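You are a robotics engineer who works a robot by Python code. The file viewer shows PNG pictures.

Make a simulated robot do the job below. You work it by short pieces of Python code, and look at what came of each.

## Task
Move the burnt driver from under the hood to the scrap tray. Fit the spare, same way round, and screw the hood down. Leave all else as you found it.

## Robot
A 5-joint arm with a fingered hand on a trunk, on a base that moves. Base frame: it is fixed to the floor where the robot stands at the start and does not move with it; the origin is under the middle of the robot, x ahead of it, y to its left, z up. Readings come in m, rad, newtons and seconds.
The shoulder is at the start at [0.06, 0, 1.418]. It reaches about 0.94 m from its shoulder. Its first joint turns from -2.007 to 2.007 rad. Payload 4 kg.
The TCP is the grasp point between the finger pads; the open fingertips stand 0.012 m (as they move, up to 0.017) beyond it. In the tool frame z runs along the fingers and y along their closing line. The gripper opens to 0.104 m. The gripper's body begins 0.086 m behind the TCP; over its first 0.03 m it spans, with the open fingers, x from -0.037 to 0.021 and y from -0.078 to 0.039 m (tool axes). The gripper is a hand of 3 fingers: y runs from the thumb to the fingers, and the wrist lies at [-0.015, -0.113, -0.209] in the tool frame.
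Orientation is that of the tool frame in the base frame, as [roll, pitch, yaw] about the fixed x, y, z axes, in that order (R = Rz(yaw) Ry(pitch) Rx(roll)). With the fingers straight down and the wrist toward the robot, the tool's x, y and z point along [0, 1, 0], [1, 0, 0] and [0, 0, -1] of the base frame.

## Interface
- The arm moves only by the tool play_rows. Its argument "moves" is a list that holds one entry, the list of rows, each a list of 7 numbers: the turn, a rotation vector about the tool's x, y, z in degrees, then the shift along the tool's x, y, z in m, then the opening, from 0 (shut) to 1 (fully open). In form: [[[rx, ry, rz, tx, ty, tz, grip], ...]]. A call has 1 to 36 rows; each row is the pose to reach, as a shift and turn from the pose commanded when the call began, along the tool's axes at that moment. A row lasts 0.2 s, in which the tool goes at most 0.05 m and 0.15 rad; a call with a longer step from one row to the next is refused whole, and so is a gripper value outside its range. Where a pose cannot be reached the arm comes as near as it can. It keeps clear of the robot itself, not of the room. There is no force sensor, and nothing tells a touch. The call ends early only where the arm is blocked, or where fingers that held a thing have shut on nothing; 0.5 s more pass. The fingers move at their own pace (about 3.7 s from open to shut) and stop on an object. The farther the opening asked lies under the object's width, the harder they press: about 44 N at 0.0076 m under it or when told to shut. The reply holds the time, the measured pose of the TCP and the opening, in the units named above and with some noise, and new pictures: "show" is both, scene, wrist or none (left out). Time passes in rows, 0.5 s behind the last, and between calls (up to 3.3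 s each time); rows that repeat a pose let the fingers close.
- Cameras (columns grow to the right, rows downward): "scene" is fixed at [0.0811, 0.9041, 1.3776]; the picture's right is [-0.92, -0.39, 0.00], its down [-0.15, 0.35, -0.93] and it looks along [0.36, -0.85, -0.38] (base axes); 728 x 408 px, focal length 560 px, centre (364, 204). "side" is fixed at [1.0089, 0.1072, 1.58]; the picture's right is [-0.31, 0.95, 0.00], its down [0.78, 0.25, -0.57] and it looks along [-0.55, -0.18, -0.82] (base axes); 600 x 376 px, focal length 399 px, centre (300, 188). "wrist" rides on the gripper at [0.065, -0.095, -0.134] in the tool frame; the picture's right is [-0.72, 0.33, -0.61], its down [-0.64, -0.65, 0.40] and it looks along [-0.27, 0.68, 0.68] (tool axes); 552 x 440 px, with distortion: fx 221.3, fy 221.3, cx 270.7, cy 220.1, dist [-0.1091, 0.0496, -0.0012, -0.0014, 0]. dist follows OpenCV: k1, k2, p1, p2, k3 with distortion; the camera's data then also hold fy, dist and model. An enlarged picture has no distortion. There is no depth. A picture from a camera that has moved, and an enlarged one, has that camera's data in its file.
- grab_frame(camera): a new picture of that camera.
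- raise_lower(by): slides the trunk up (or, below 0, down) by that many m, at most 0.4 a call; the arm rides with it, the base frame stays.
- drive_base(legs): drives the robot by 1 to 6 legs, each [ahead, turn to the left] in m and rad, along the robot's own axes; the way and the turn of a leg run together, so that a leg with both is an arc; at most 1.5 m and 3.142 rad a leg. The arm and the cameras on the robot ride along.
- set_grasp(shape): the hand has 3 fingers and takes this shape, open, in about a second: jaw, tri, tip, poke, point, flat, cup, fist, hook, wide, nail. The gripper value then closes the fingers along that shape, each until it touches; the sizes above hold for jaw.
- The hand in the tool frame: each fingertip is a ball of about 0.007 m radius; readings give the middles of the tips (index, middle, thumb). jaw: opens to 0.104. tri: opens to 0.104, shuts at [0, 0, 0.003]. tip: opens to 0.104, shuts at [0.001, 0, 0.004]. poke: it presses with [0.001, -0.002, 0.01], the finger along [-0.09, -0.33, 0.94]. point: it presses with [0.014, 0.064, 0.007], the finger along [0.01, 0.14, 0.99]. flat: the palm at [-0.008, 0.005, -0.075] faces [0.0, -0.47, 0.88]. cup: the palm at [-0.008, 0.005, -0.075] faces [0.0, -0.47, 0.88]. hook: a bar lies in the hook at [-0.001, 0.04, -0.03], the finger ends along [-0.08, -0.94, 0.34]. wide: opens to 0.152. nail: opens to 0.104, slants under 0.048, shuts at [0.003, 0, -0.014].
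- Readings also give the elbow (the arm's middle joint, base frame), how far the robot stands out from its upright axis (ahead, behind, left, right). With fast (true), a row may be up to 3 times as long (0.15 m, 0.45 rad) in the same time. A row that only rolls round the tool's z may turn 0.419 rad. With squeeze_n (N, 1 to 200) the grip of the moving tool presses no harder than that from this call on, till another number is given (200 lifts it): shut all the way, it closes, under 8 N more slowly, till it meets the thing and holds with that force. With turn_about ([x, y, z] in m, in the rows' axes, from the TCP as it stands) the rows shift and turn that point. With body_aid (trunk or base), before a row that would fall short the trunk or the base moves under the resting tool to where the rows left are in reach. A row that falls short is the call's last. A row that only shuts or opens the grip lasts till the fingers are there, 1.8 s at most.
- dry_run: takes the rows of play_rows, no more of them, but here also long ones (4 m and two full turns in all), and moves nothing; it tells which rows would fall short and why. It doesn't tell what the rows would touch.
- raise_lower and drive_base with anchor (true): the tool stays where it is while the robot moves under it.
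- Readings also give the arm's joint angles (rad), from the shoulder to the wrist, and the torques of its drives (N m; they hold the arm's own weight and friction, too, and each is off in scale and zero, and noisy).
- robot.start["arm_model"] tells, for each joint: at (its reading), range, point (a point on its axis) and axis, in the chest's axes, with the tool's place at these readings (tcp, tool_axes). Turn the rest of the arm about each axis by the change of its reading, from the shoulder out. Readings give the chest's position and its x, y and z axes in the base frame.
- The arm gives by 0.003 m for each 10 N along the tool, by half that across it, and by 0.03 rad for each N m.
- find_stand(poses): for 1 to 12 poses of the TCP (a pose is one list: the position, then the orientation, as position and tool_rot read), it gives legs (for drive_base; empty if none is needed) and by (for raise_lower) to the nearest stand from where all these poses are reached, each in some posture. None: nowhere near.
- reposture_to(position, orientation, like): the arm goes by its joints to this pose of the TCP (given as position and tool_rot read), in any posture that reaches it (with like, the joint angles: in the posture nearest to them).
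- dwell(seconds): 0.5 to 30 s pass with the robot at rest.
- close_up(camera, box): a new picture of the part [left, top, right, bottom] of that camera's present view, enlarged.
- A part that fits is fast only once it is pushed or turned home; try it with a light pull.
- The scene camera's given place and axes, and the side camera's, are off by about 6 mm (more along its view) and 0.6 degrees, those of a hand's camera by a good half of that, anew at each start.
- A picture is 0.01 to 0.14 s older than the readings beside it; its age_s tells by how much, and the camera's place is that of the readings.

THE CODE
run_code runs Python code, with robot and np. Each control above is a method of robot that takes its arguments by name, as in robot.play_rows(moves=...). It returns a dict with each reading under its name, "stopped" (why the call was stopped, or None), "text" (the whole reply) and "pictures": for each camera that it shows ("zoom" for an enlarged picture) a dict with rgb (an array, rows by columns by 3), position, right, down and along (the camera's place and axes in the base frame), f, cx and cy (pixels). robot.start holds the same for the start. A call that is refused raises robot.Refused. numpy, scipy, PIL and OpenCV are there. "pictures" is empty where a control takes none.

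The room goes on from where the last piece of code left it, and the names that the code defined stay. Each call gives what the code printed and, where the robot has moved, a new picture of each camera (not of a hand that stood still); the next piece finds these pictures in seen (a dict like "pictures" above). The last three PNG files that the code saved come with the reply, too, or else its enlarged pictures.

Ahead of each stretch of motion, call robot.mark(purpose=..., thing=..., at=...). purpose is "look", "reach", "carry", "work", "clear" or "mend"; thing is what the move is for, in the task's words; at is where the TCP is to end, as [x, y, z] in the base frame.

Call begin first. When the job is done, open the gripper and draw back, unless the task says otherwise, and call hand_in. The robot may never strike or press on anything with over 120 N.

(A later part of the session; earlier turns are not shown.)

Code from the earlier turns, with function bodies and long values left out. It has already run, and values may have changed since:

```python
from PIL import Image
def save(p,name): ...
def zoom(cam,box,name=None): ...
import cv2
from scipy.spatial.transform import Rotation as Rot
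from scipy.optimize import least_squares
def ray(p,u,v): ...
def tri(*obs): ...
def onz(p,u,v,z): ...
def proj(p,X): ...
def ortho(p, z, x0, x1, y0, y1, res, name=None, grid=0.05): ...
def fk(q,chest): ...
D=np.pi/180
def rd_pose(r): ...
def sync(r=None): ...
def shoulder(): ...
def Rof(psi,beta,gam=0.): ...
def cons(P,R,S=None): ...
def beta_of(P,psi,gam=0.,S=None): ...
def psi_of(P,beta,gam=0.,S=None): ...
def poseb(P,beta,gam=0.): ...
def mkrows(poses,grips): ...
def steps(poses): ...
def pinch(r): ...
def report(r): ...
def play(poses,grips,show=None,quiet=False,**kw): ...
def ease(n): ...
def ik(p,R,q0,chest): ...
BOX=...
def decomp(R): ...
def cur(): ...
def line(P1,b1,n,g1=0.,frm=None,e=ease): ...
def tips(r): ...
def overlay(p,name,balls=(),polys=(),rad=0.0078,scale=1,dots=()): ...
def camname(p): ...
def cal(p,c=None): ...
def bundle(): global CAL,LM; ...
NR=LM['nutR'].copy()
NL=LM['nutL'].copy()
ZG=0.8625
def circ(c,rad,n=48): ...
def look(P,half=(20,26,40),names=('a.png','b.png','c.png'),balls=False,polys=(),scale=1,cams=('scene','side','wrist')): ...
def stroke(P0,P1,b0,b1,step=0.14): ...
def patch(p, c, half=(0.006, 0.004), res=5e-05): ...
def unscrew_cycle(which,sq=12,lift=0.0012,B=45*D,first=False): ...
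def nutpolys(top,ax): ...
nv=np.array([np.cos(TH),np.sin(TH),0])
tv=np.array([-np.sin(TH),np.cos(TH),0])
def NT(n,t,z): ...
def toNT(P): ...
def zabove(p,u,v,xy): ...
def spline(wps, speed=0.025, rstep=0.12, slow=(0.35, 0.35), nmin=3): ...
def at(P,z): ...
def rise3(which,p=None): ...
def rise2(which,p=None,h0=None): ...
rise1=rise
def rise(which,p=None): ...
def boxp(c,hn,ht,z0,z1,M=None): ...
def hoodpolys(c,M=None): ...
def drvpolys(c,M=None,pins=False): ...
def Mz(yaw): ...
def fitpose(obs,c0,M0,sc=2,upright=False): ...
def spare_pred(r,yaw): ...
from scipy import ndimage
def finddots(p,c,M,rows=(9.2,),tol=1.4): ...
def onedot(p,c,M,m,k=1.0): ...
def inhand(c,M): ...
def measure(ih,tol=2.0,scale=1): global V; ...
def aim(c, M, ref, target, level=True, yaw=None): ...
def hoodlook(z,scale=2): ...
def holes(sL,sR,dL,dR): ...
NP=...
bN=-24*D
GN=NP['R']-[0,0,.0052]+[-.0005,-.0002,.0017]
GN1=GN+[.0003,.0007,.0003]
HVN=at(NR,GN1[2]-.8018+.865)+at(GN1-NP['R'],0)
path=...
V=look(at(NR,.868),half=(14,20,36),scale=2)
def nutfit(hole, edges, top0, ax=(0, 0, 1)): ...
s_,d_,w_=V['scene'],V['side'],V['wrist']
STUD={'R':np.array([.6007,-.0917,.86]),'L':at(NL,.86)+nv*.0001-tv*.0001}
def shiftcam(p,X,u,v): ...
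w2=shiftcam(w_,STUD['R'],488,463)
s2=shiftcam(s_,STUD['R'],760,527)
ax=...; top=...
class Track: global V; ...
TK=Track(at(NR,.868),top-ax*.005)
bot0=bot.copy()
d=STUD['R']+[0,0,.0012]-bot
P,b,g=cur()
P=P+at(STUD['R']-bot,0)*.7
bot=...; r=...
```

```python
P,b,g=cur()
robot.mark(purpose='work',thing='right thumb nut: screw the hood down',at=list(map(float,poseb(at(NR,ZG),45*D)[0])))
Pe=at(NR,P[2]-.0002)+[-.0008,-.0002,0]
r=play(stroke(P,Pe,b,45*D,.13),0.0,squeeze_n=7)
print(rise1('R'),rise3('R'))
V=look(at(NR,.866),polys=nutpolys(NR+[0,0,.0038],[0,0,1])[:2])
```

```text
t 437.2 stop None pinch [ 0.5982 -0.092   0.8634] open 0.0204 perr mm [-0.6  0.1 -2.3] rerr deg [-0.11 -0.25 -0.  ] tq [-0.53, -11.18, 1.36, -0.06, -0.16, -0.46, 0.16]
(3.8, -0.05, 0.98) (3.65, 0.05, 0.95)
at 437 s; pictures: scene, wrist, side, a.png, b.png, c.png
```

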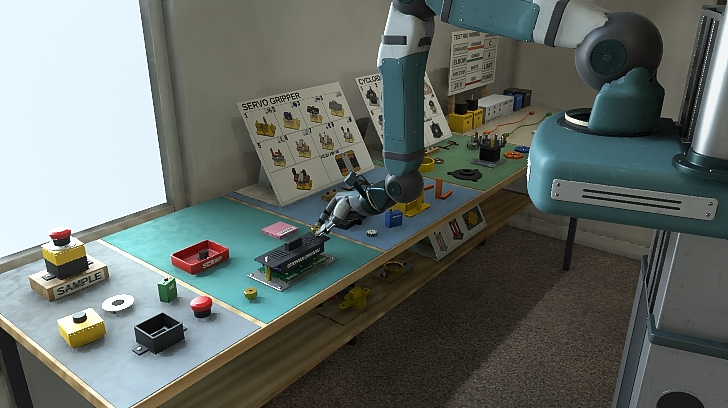

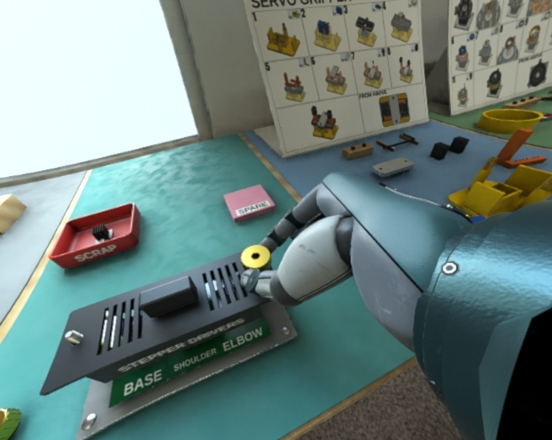

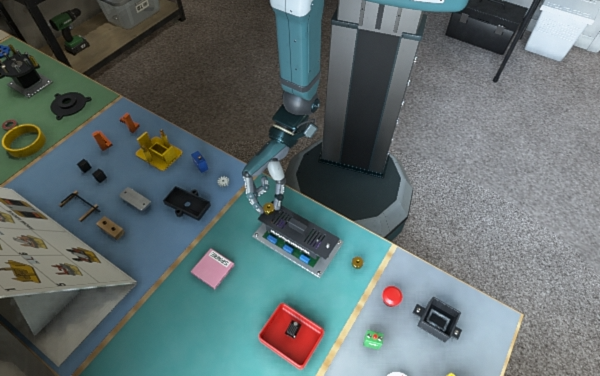

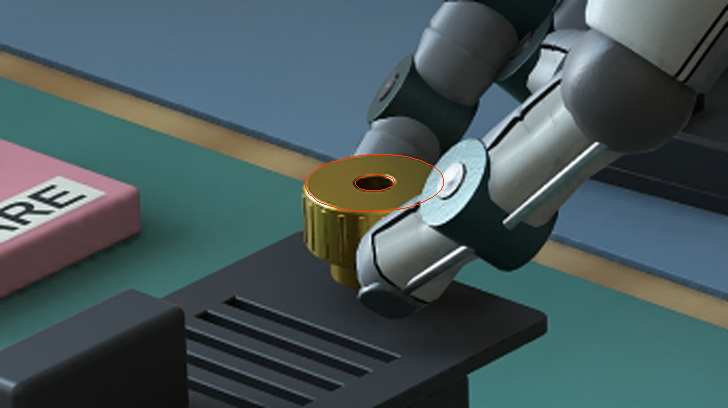

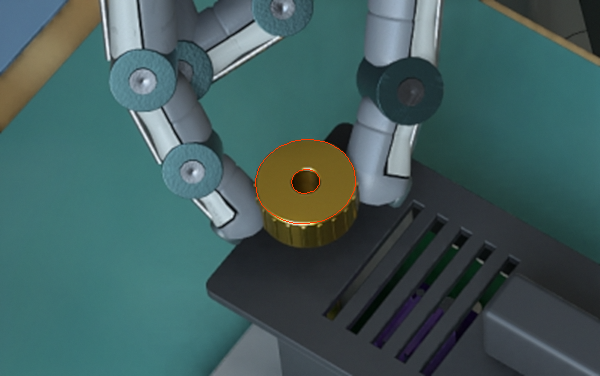

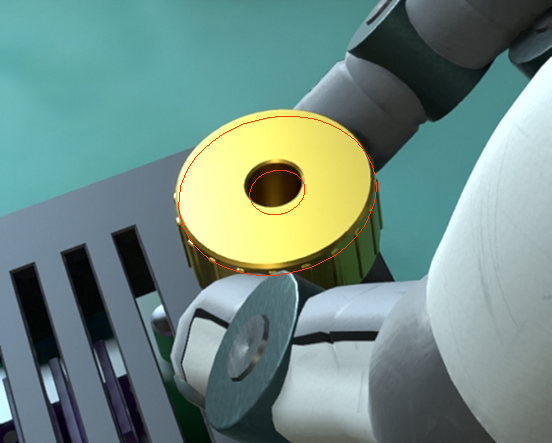

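```python
DOWN={'R':[3.78],'L':[]}
BI={'R':np.array([-.0004,.0003,.0015]),'L':np.array([-.0007,.0005,.0015])}
def screw_cycle(which,sq=11,B=45*D):
    N={'R':NR,'L':NL}[which];h=DOWN[which][-1]*1e-3
    Ga=at(N,ZG+h)+BI[which];Gb=Ga-[0,0,.0002]
    P0,b0,_=cur()
    back=stroke(P0,Ga,b0,-B,0.146)
    play([poseb(P0,b0)]+back,[0.032]*(len(back)-1)+[0.03,0.028],quiet=True)
    r=play([poseb(Ga,-B)]+stroke(Ga,Gb,-B,B,0.146),0.0,squeeze_n=sq)
    a,b_=rise1(which),rise3(which)
    v=a[0]*.7+b_[0]*.3 if a[2]>.9 else (b_[0] if a[2]<.7 else (a[0]+b_[0])/2)
    DOWN[which].append(v);print(which,len(DOWN[which]),round(v,2),a,b_)
    return h*1e3-v,max(a[2],b_[2])
for i in range(16):
    dz,c=screw_cycle('R')
    if not(.1<dz<.42) or c<.85 or DOWN['R'][-1]<.36:break
V=look(at(NR,.864),polys=nutpolys(NR,[0,0,1])[:2])
```

```text
t 446.6 stop None pinch [ 0.6016 -0.0904  0.8671] open 0.0168 perr mm [ 1.3  1.4 -0.8] rerr deg [-0.07 -0.16  0.2 ] tq [-0.05, -11.91, 1.3, 0.07, -0.15, -0.59, 0.17]
R 2 3.6 (3.65, -0.15, 0.71) (3.55, 0.0, 0.95)
t 456.0 stop None pinch [ 0.6007 -0.0914  0.8667] open 0.0164 perr mm [ 0.3  1.  -0.9] rerr deg [-0.1  -0.11  0.24] tq [0.84, -12.17, 1.55, -0.08, -0.13, -0.65, 0.21]
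R 3 3.3 (3.4, -0.1, 0.78) (3.2, 0.05, 0.95)
t 465.2 stop None pinch [ 0.6008 -0.0913  0.8649] open 0.015 perr mm [ 1.1  0.1 -1.5] rerr deg [-0.27 -0.15  0.09] tq [0.33, -11.38, 1.21, 0.62, -0.16, -0.23, 0.0]
R 4 3.1 (3.15, -0.15, 0.79) (3.05, 0.0, 0.96)
t 474.7 stop None pinch [ 0.602  -0.0917  0.8654] open 0.0202 perr mm [ 2.2 -0.5 -0.9] rerr deg [-0.11 -0.18  0.09] tq [1.29, -11.52, 1.3, 0.14, -0.14, -0.59, 0.09]
R 5 2.8 (2.9, -0.1, 0.75) (2.7, 0.05, 0.94)
t 484.1 stop None pinch [ 0.6004 -0.0917  0.865 ] open 0.0168 perr mm [ 0.9  0.2 -0.9] rerr deg [-0.2  -0.03  0.26] tq [-0.2, -11.82, 1.03, -0.36, -0.2, -0.68, 0.17]
R 6 2.6 (2.65, -0.15, 0.76) (2.55, 0.0, 0.95)
t 493.3 stop None pinch [ 0.5997 -0.0909  0.8641] open 0.0165 perr mm [-0.2  0.3 -2.2] rerr deg [-0.   -0.11 -0.06] tq [0.29, -11.86, 1.23, -0.34, -0.22, -0.79, 0.13]
R 7 2.33 (2.4, -0.1, 0.8) (2.25, 0.0, 0.95)
t 502.7 stop None pinch [ 0.6009 -0.0908  0.8647] open 0.0186 perr mm [ 1.4  0.1 -0.8] rerr deg [ 0.18 -0.4  -0.12] tq [-0.49, -11.28, 1.16, 1.54, -0.18, -0.19, 0.02]
R 8 2.1 (2.15, -0.15, 0.73) (2.05, 0.0, 0.95)
t 511.9 stop None pinch [ 0.6011 -0.0911  0.864 ] open 0.0217 perr mm [ 0.9  1.1 -1.5] rerr deg [-0.07 -0.16  0.14] tq [0.83, -11.49, 1.43, 0.94, -0.13, -0.41, 0.02]
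R 9 1.8 (1.9, -0.15, 0.75) (1.7, 0.05, 0.95)
t 521.6 stop None pinch [ 0.6018 -0.0918  0.8664] open 0.0193 perr mm [ 1.4 -0.3  0. ] rerr deg [ 0.17 -0.14 -0.23] tq [-0.34, -10.48, 1.19, 1.72, -0.19, -0.16, 0.03]
R 10 1.55 (1.7, -0.2, 0.69) (1.55, 0.05, 0.95)
t 530.9 stop None pinch [ 0.6022 -0.0918  0.8647] open 0.0188 perr mm [ 2.7 -0.3 -0.7] rerr deg [-0.11 -0.32  0.12] tq [-0.01, -10.85, 1.47, 1.01, -0.19, -0.3, 0.1]
R 11 1.2 (1.55, -0.3, 0.62) (1.2, 0.05, 0.95)
t 540.2 stop None pinch [ 0.6011 -0.0908  0.8645] open 0.0183 perr mm [ 0.9  0.  -1.3] rerr deg [ 0.09 -0.19  0.04] tq [-0.55, -10.89, 1.26, 0.99, -0.2, -0.39, 0.1]
R 12 1.0 (1.15, -0.15, 0.69) (1.0, 0.0, 0.95)
t 549.2 stop None pinch [ 0.6009 -0.0913  0.8644] open 0.022 perr mm [ 0.8  0.6 -1.1] rerr deg [ 0.24 -0.02  0.  ] tq [0.83, -10.52, 1.06, 1.11, -0.19, -0.12, 0.03]
R 13 0.75 (1.0, -0.25, 0.61) (0.75, 0.0, 0.94)
t 558.8 stop None pinch [ 0.6029 -0.0898  0.8643] open 0.0182 perr mm [ 2.8  1.4 -0. ] rerr deg [ 0.12 -0.3   0.04] tq [0.97, -9.68, 1.02, 2.48, -0.15, 0.18, -0.19]
R 14 0.55 (0.9, -0.5, 0.48) (0.55, 0.0, 0.95)
t 568.3 stop None pinch [ 0.6018 -0.09    0.8637] open 0.0167 perr mm [ 1.8  1.8 -1. ] rerr deg [ 0.36 -0.29  0.03] tq [-0.66, -11.36, 1.05, 0.99, -0.2, -0.62, 0.25]
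R 15 0.4 (0.6, -0.3, 0.61) (0.4, 0.0, 0.96)
t 577.7 stop None pinch [ 0.6005 -0.092   0.8607] open 0.0176 perr mm [ 0.8 -0.2 -3. ] rerr deg [0.21 0.02 0.04] tq [-0.76, -10.15, 1.19, 2.12, -0.22, 0.08, -0.01]
R 16 0.05 (0.25, -0.2, 0.69) (0.05, 0.0, 0.97)
at 578 s; pictures: scene, wrist, side, a.png, b.png, c.png
```

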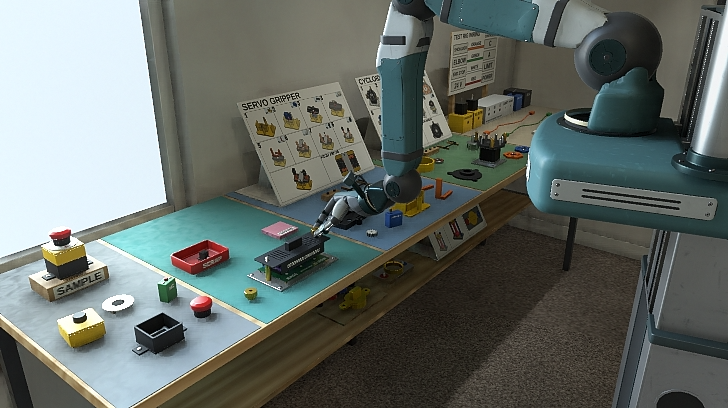

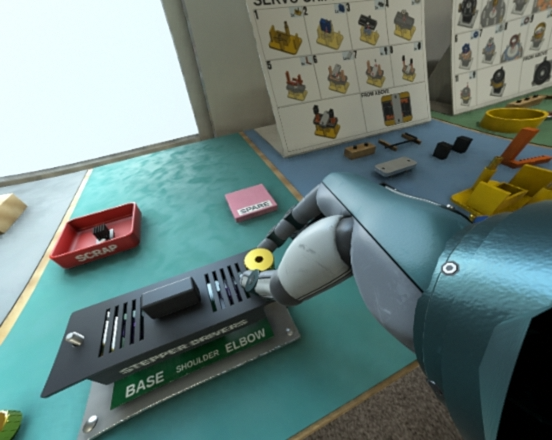

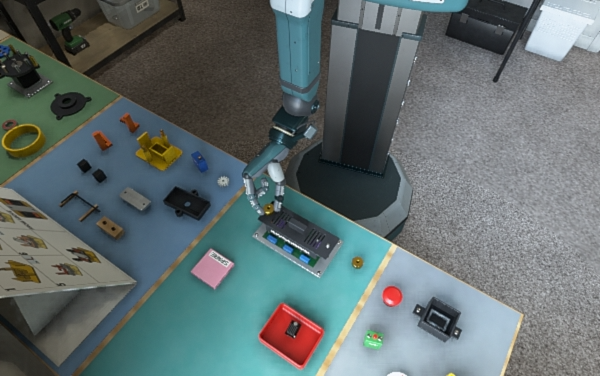

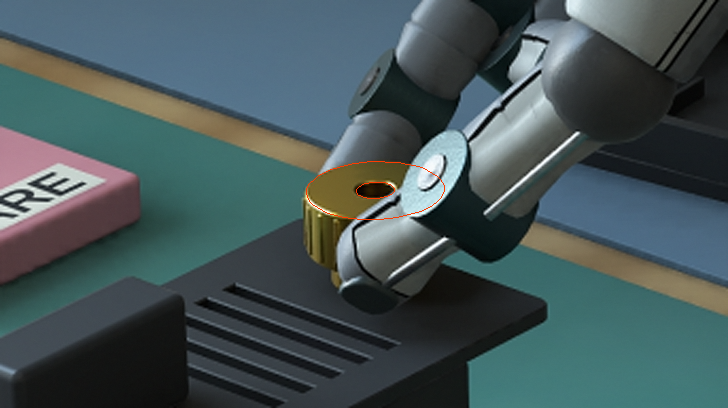

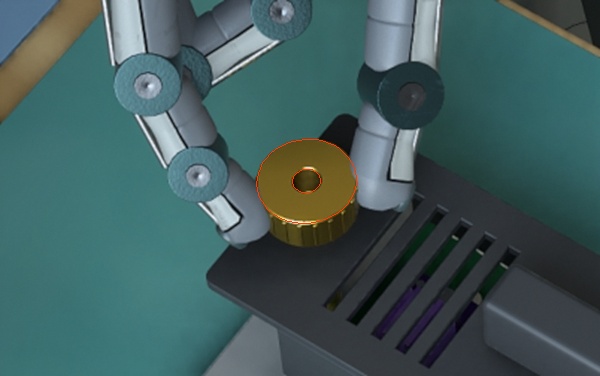

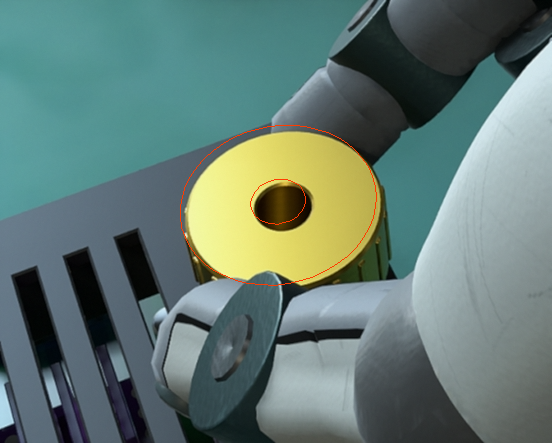

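```python
def unwrap(which,p=None,h=0.):
    N={'R':NR,'L':NL}[which];p=cal(p or zoom(*BOX['s'+which]))
    d=p['position']-N;a0=np.arctan2(d[1],d[0]);a=a0+np.linspace(-65,65,780)*D;z=np.linspace(.001,-.012,90)+h
    A,Z=np.meshgrid(a,z);X=N+np.stack([.0121*np.cos(A),.0121*np.sin(A),Z],-1).reshape(-1,3)
    uv=proj(p,X).reshape(*A.shape,2).astype(np.float32)
    im=cv2.remap(p['rgb'],uv[...,0]-.5,uv[...,1]-.5,cv2.INTER_CUBIC)
    g=np.log(im[15:75,:,:2].astype(float).mean((0,2))+5);g=g-ndimage.gaussian_filter1d(g,12)
    e=g*g;w=np.exp(-((a-a0)/(32*D))**4)
    ph=np.angle((w*e*np.exp(1j*20*(a-a0))).sum())/20/D
    return np.clip(im*1.8,0,255).astype(np.uint8),round(ph,1)
def snug(which,sq=24,segs=(-30,8,19,31)):
    N={'R':NR,'L':NL}[which];Ga=at(N,ZG-.0003)+BI[which]+[-.0004,-.0002,0]
    P0,b0,_=cur();back=stroke(P0,Ga,b0,segs[0]*D,0.146)
    play([poseb(P0,b0)]+back,[0.032]*(len(back)-1)+[0.03,0.028],quiet=True)
    im,ph=unwrap(which);S_=[im];print('before',ph,rise1(which))
    for i,(a,b_) in enumerate(zip(segs,segs[1:])):
        r=play(([poseb(Ga,a*D)] if i==0 else [])+stroke(Ga,Ga,a*D,b_*D,.12),0.0,squeeze_n=sq)
        im,ph=unwrap(which);S_.append(im);print('hand turned',round((psi_of(Ga,b_*D)-psi_of(Ga,segs[0]*D))/D,1),'rib phase',ph,rise1(which),r['fingertips'])
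    return S_
S_=snug('R')
V=look(at(NR,.864),polys=nutpolys(NR,[0,0,1])[:2],cams=('scene','wrist'))
Image.fromarray(np.vstack(S_)).save('d.png')
```

```text
before 4.2 (0.2, 0.0, 0.98)
t 585.0 stop None pinch [ 0.6017 -0.0882  0.8619] open 0.0145 perr mm [ 2.1  3.  -1.5] rerr deg [ 0.06 -0.37  0.14] tq [2.43, -12.78, 1.05, -1.33, -0.16, -0.43, -0.08]
hand turned -48.1 rib phase -5.9 (0.1, -0.05, 0.7) [[0.0, 0.015, 0.0042], [-0.008, -0.002, -0.0593], [0.0014, -0.0162, 0.0034]]
t 586.2 stop None pinch [ 0.6026 -0.0882  0.8621] open 0.0146 perr mm [ 2.9  3.  -1.3] rerr deg [-0.   -0.24  0.32] tq [2.43, -12.05, 1.15, 0.02, -0.15, -0.16, -0.01]
hand turned -61.9 rib phase -2.1 (0.35, -1.5, 0.43) [[0.0, 0.015, 0.0042], [-0.008, -0.002, -0.0593], [0.0014, -0.0162, 0.0034]]
t 587.3 stop None pinch [ 0.6046 -0.0897  0.8611] open 0.0145 perr mm [ 4.8  1.5 -2.4] rerr deg [ 0.03 -0.44  0.34] tq [3.0, -10.55, 1.19, 1.58, -0.13, -0.01, -0.06]
hand turned -73.4 rib phase -7.9 (0.4, -1.45, 0.34) [[0.0, 0.015, 0.0042], [-0.008, -0.002, -0.0593], [0.0014, -0.0162, 0.0034]]
at 587 s; pictures: scene, wrist, side, a.png, c.png, d.png
```

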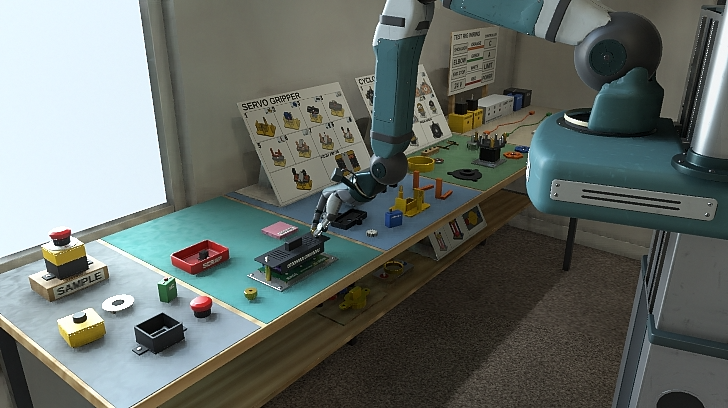

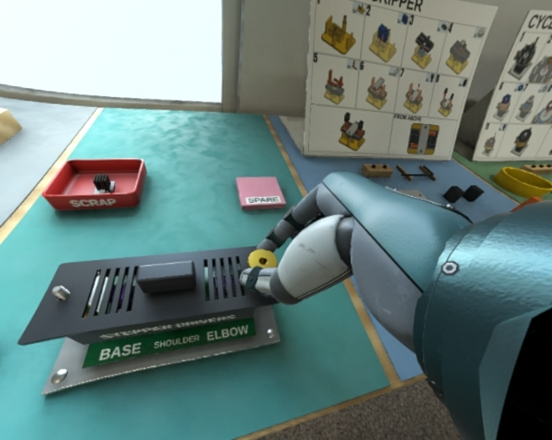

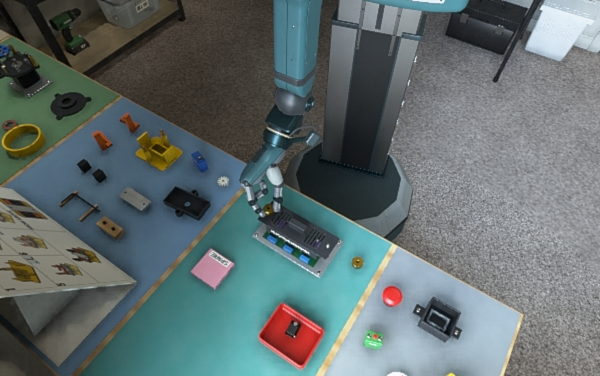

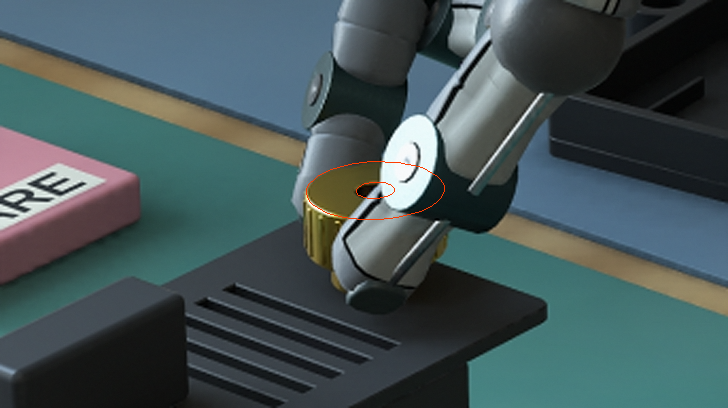

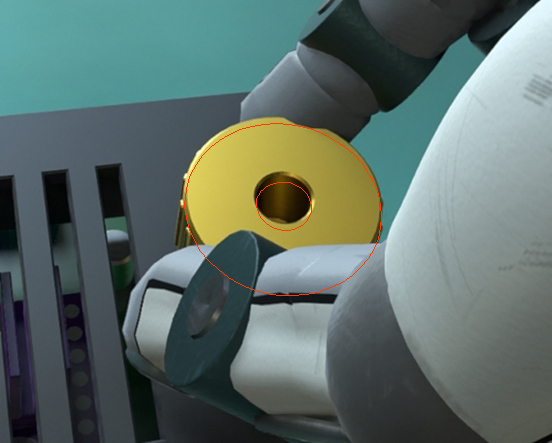

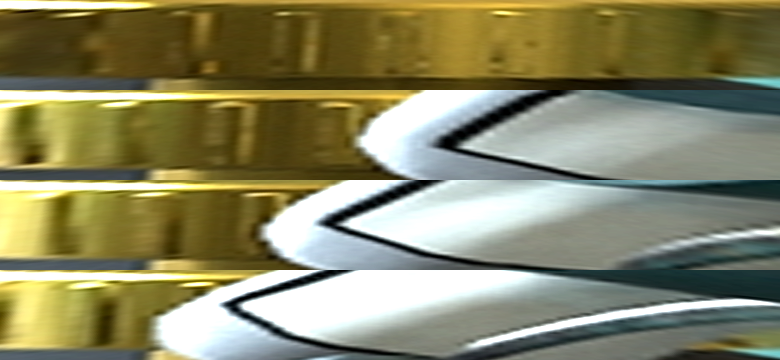

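```python
BI['R']=np.array([-.0009,0,.0015])
S_=snug('R',sq=22,segs=(-32,-20,-10,0))
V=look(at(NR,.864),polys=nutpolys(NR,[0,0,1])[:2],cams=('scene','wrist'))
Image.fromarray(np.vstack(S_)).save('d.png')
```

```text
before 4.3 (-0.0, 0.0, 0.99)
t 592.7 stop None pinch [ 0.6001 -0.0886  0.8636] open 0.021 perr mm [ 0.5  2.9 -1.3] rerr deg [-0.05 -0.04  0.29] tq [2.63, -12.82, 1.27, -2.51, -0.19, -0.68, -0.16]
hand turned -11.8 rib phase 3.8 (-0.0, 0.0, 0.99) [[0.0011, 0.0155, 0.0023], [-0.0086, -0.0027, -0.0578], [-0.0004, -0.0156, 0.0024]]
t 593.8 stop None pinch [ 0.6002 -0.0869  0.8646] open 0.0205 perr mm [ 1.   4.4 -0.4] rerr deg [ 0.27 -0.19 -0.13] tq [2.12, -12.96, 1.09, -2.24, -0.21, -0.5, -0.11]
hand turned -24.3 rib phase 8.9 (-0.05, 0.0, 0.98) [[0.0011, 0.0155, 0.0023], [-0.0086, -0.0027, -0.0578], [0.0005, -0.0165, 0.002]]
t 594.8 stop None pinch [ 0.6015 -0.0876  0.8643] open 0.0205 perr mm [ 2.3  3.9 -0.7] rerr deg [ 0.   -0.27  0.22] tq [3.07, -12.1, 1.36, -2.09, -0.13, -0.48, -0.12]
hand turned -38.5 rib phase -6.1 (-0.0, -0.15, 0.88) [[0.0011, 0.0155, 0.0023], [-0.0086, -0.0027, -0.0578], [0.0005, -0.0165, 0.002]]
at 595 s; pictures: scene, wrist, side, a.png, c.png, d.png
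```

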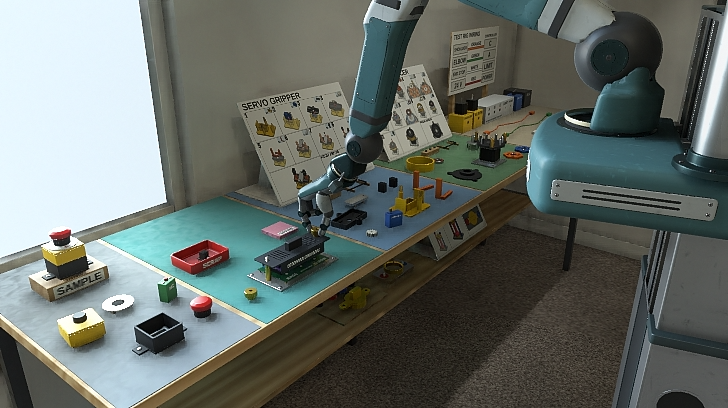

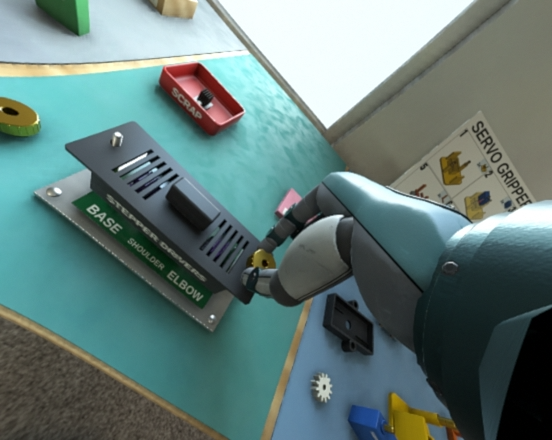

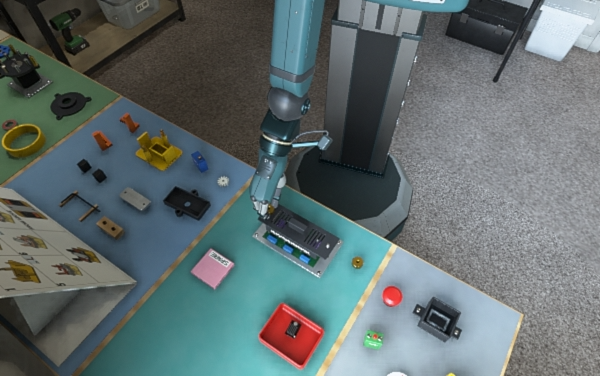

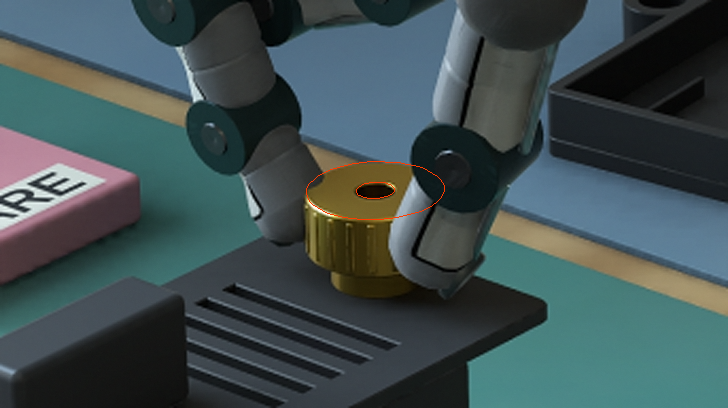

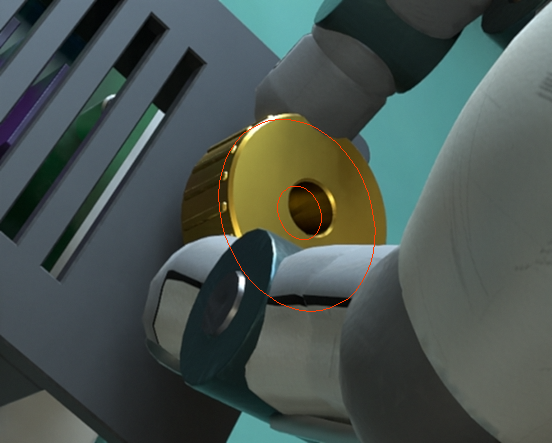

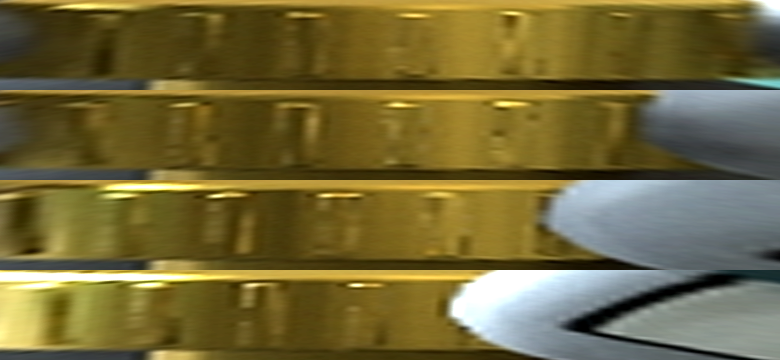

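```python
Ga,b0,_=cur();S_=[unwrap('R')[0]]
for a,b_ in ((0,9),(9,19),(19,31)):
    r=play(stroke(Ga,Ga,a*D,b_*D,.12),0.0)
    S_.append(unwrap('R')[0]);print(round((psi_of(Ga,b_*D)-psi_of(Ga,a*D))/D,1),rise3('R'),r['fingertips'])
V=look(at(NR,.864),polys=nutpolys(NR,[0,0,1])[:2],cams=('scene','side'))
Image.fromarray(np.vstack(S_)).save('d.png')
```

```text
t 595.9 stop None pinch [ 0.6022 -0.0878  0.8641] open 0.0205 perr mm [ 3.  4. -1.] rerr deg [-0.1  -0.49  0.49] tq [3.1, -11.18, 1.1, -0.7, -0.17, -0.15, -0.34]
-12.7 (-0.1, -0.05, 0.78) [[0.0011, 0.0155, 0.0023], [-0.0086, -0.0027, -0.0578], [0.0005, -0.0165, 0.002]]
t 597.1 stop None pinch [ 0.6029 -0.0889  0.8643] open 0.0206 perr mm [ 3.   3.5 -0.8] rerr deg [-0.15 -0.33  0.44] tq [3.39, -11.31, 1.18, 0.42, -0.18, 0.09, -0.21]
-12.4 (-0.15, -0.05, 0.59) [[0.0011, 0.0155, 0.0023], [-0.0086, -0.0027, -0.0578], [0.0008, -0.0145, 0.0019]]
t 598.2 stop None pinch [ 0.6023 -0.0884  0.864 ] open 0.0202 perr mm [ 3.4  3.7 -0.8] rerr deg [-0.02 -0.24  0.21] tq [3.94, -10.03, 1.21, 2.64, -0.19, 0.28, -0.2]
-11.6 (-0.2, -0.05, 0.72) [[0.0011, 0.0155, 0.0023], [-0.0086, -0.0027, -0.0578], [0.0005, -0.0165, 0.0024]]
at 598 s; pictures: scene, wrist, side, a.png, b.png, d.png
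```

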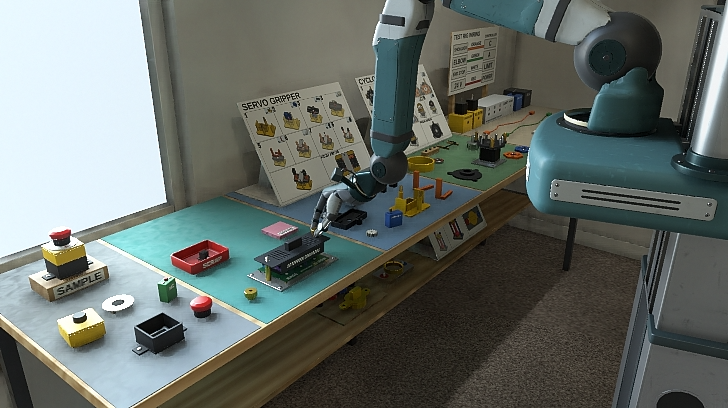

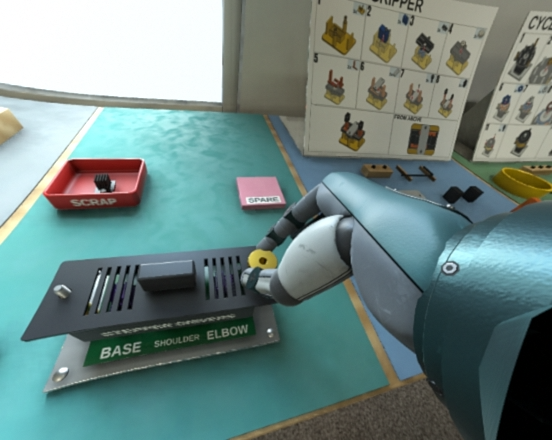

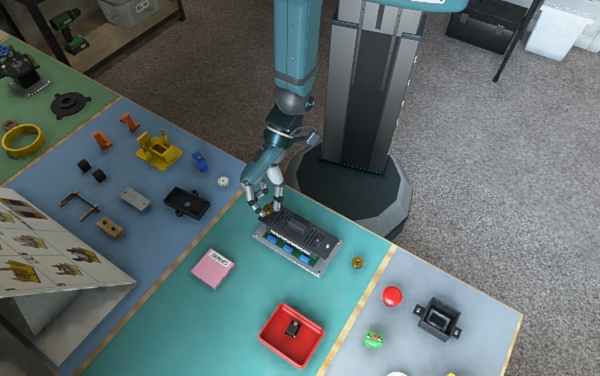

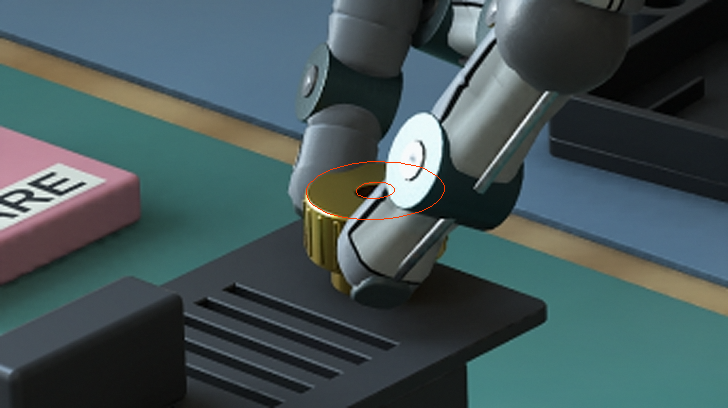

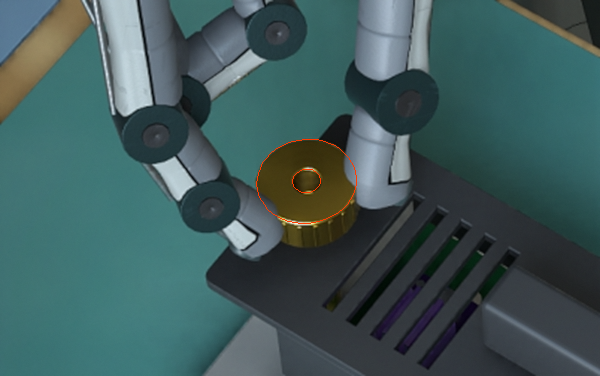

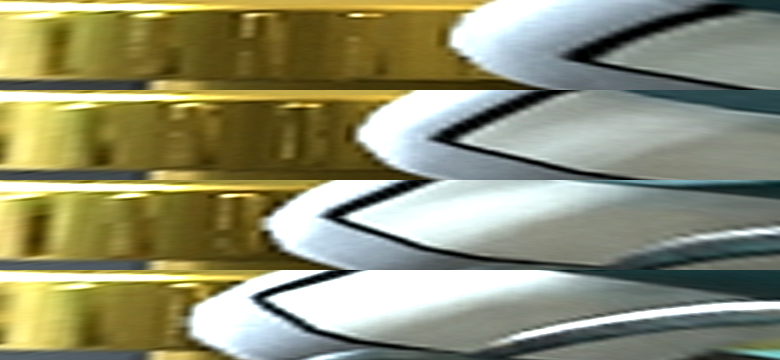

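```python
BI['R']=np.array([-.0007,.0008,.001])
S_=snug('R',sq=22,segs=(-34,-24,-15,-6))
V=look(at(NR,.864),polys=nutpolys(NR,[0,0,1])[:2],cams=('scene','wrist'))
Image.fromarray(np.vstack(S_)).save('d.png')
```

```text
before 3.7 (-0.05, -0.05, 0.98)
t 603.6 stop None pinch [ 0.598  -0.0888  0.862 ] open 0.018 perr mm [-0.9  2.  -1.9] rerr deg [-0.05 -0.39  0.12] tq [0.8, -12.59, 1.12, -1.05, -0.18, -0.4, 0.08]
hand turned -9.0 rib phase 3.4 (-0.15, 0.0, 0.98) [[0.0016, 0.015, 0.0032], [-0.0088, -0.0029, -0.0534], [-0.0003, -0.0169, 0.0022]]
t 604.6 stop None pinch [ 0.5978 -0.0886  0.8615] open 0.017 perr mm [-0.4  1.7 -1.7] rerr deg [-0.08 -0.27  0.32] tq [2.21, -12.92, 0.97, -1.54, -0.16, -0.33, -0.1]
hand turned -19.4 rib phase 3.8 (-0.15, 0.0, 0.98) [[0.0023, 0.0134, 0.0046], [-0.0086, -0.002, -0.0584], [0.0005, -0.0165, 0.0019]]
t 605.6 stop None pinch [ 0.5992 -0.086   0.861 ] open 0.0167 perr mm [ 0.8  4.1 -2.3] rerr deg [ 0.02 -0.38  0.43] tq [3.12, -12.15, 1.25, -1.21, -0.2, -0.2, -0.08]
hand turned -31.5 rib phase -2.6 (-0.15, 0.05, 0.97) [[0.0023, 0.0134, 0.0046], [-0.0089, -0.0015, -0.0594], [0.0005, -0.0165, 0.0019]]
at 606 s; pictures: scene, wrist, side, a.png, c.png, d.png
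```

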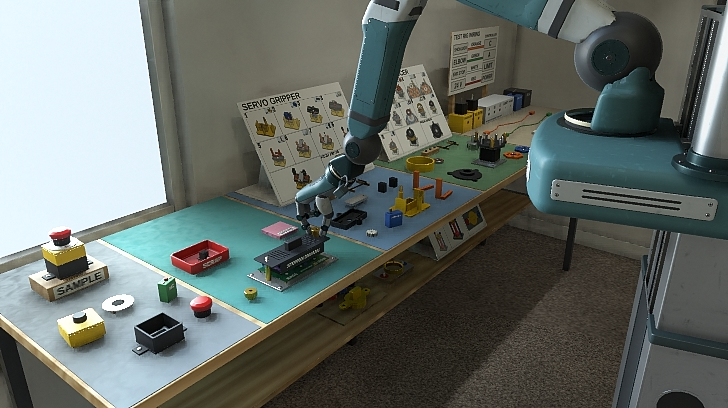

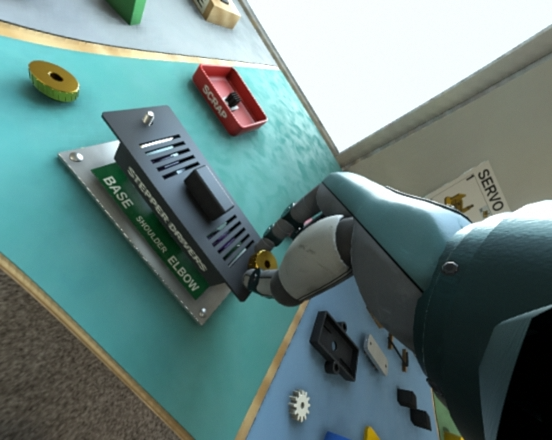

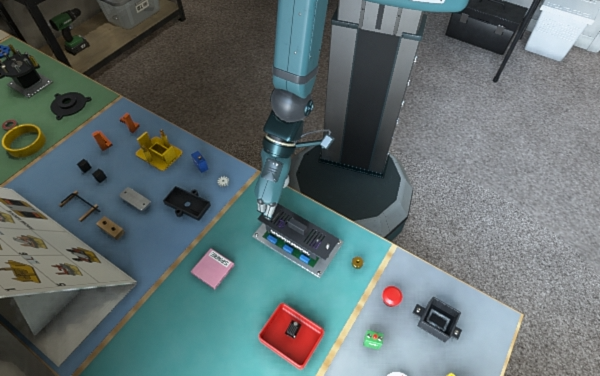

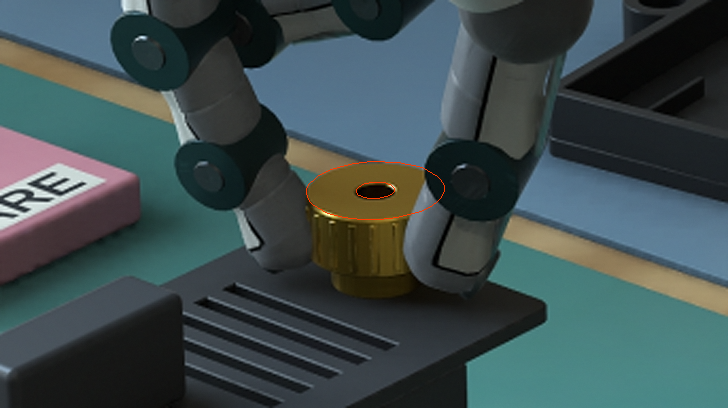

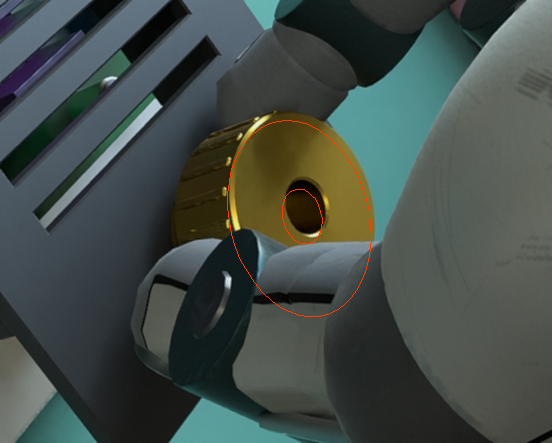

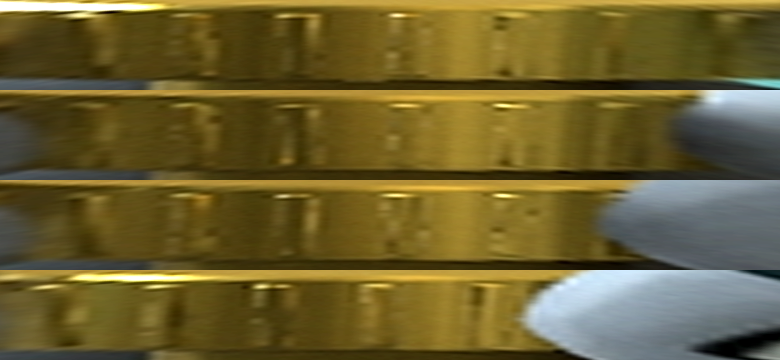

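```python
P0,b0,g0=cur();bN=-26*D
robot.mark(purpose='clear',thing='right thumb nut, tight',at=list(map(float,at(P0,.89))))
play([poseb(P0,b0)],0.034,quiet=True)
GN=NP['L']-[0,0,.0052]+[-.0004,.0002,.0018]
robot.mark(purpose='reach',thing='left thumb nut on the mat',at=list(map(float,poseb(GN,bN)[0])))
path=spline([(at(P0,.882),b0),(at(P0+(GN-P0)*.22,.898),-10*D),(at(P0+(GN-P0)*.78,.893),-22*D),(at(GN,.862),bN),(at(GN,.833),bN),(GN,bN)],speed=.021,slow=(.35,.15))
print(len(path),steps(path))
r=play(path,0.034);print(pinch(r)-NP['L'],rise1('R'),rise3('R'))
V=look(GN,balls=True)
```

```text
16 (np.float64(0.026247851474275614), 0.10705025508034602)
t 610.5 stop None pinch [0.6384 0.1188 0.8148] open 0.0336 perr mm [ 0.1  2.  -0.8] rerr deg [ 0.3   0.16 -0.02] tq [-0.02, -13.95, 1.46, -1.82, -0.23, -0.59, 0.2]
[ 0.0002  0.0018 -0.0041] (-0.05, -0.05, 0.99) (-0.05, 0.0, 0.99)
at 610 s; pictures: scene, wrist, side, a.png, b.png, c.png
```

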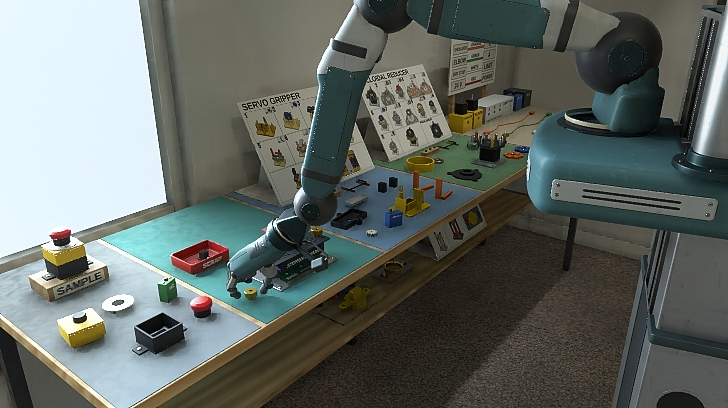

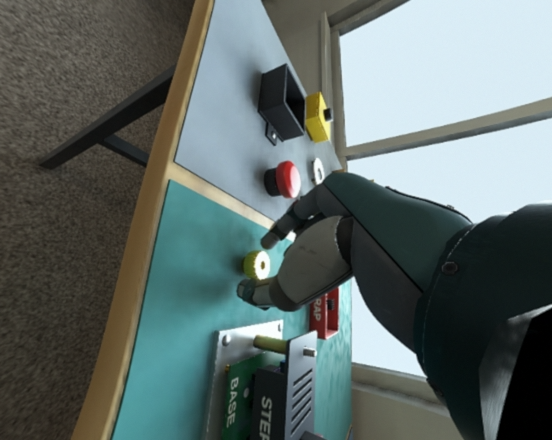

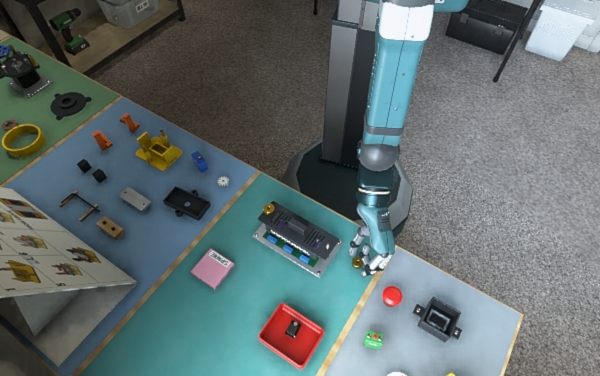

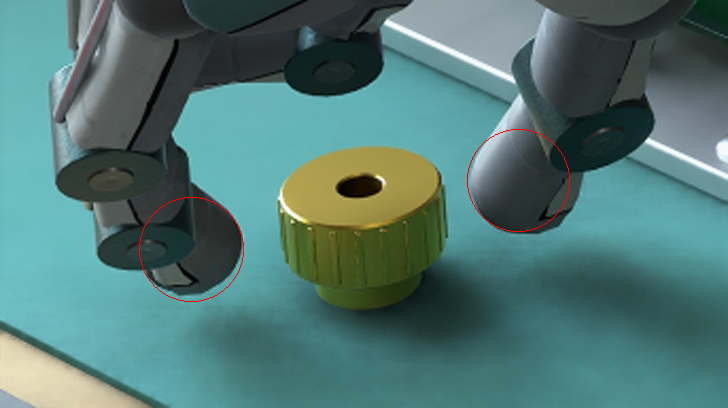

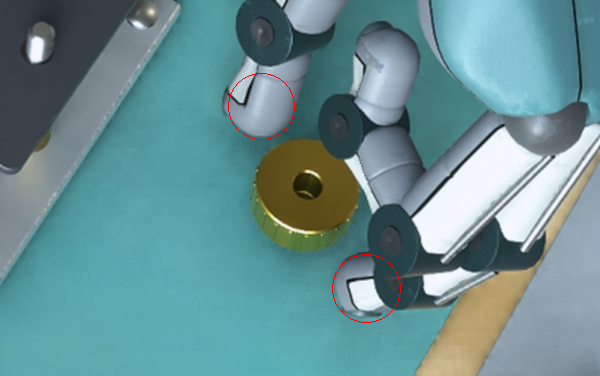

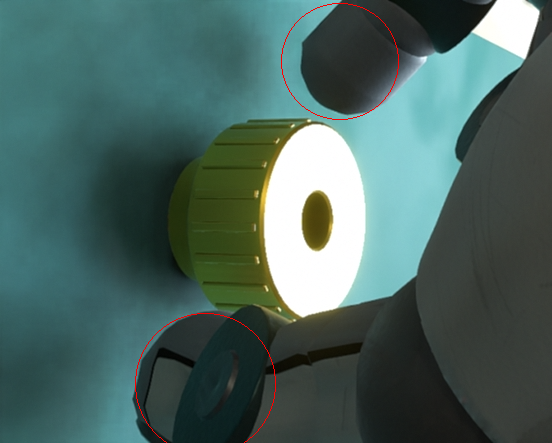

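```python
GN1=GN+[0,-.0005,-.0002]
r=play([poseb(GN1,bN)]*3,[.03,0,0],squeeze_n=9);RN0=r
HVN=at(NL,GN1[2]-.8018+.8635)+at(GN1-NP['L'],0)
robot.mark(purpose='carry',thing='left thumb nut onto its stud',at=list(map(float,poseb(HVN-[0,0,.009],bN)[0])))
path=spline([(at(GN1,.835),bN),(at(GN1+(HVN-GN1)*.1,.868),bN),(at(GN1+(HVN-GN1)*.55,.887),bN),(at(HVN,.884),bN),(HVN,bN)],speed=.016,slow=(.25,.15))
r=play(path,0.0)
V=look(at(NL,.868),half=(14,20,36),scale=2)
```

```text
t 612.3 stop None pinch [0.6375 0.1184 0.8146] open 0.0211 perr mm [ 0.   2.  -0.6] rerr deg [ 0.21  0.01 -0.04] tq [0.26, -13.62, 1.31, -2.27, -0.16, -0.64, 0.16]
t 614.8 stop None pinch [0.6398 0.0513 0.8752] open 0.0211 perr mm [ 0.8  0.9 -1.7] rerr deg [ 0.25 -0.17 -0.04] tq [0.0, -13.14, 1.3, -2.69, -0.22, -0.64, 0.16]
at 615 s; pictures: scene, wrist, side, a.png, b.png, c.png
```

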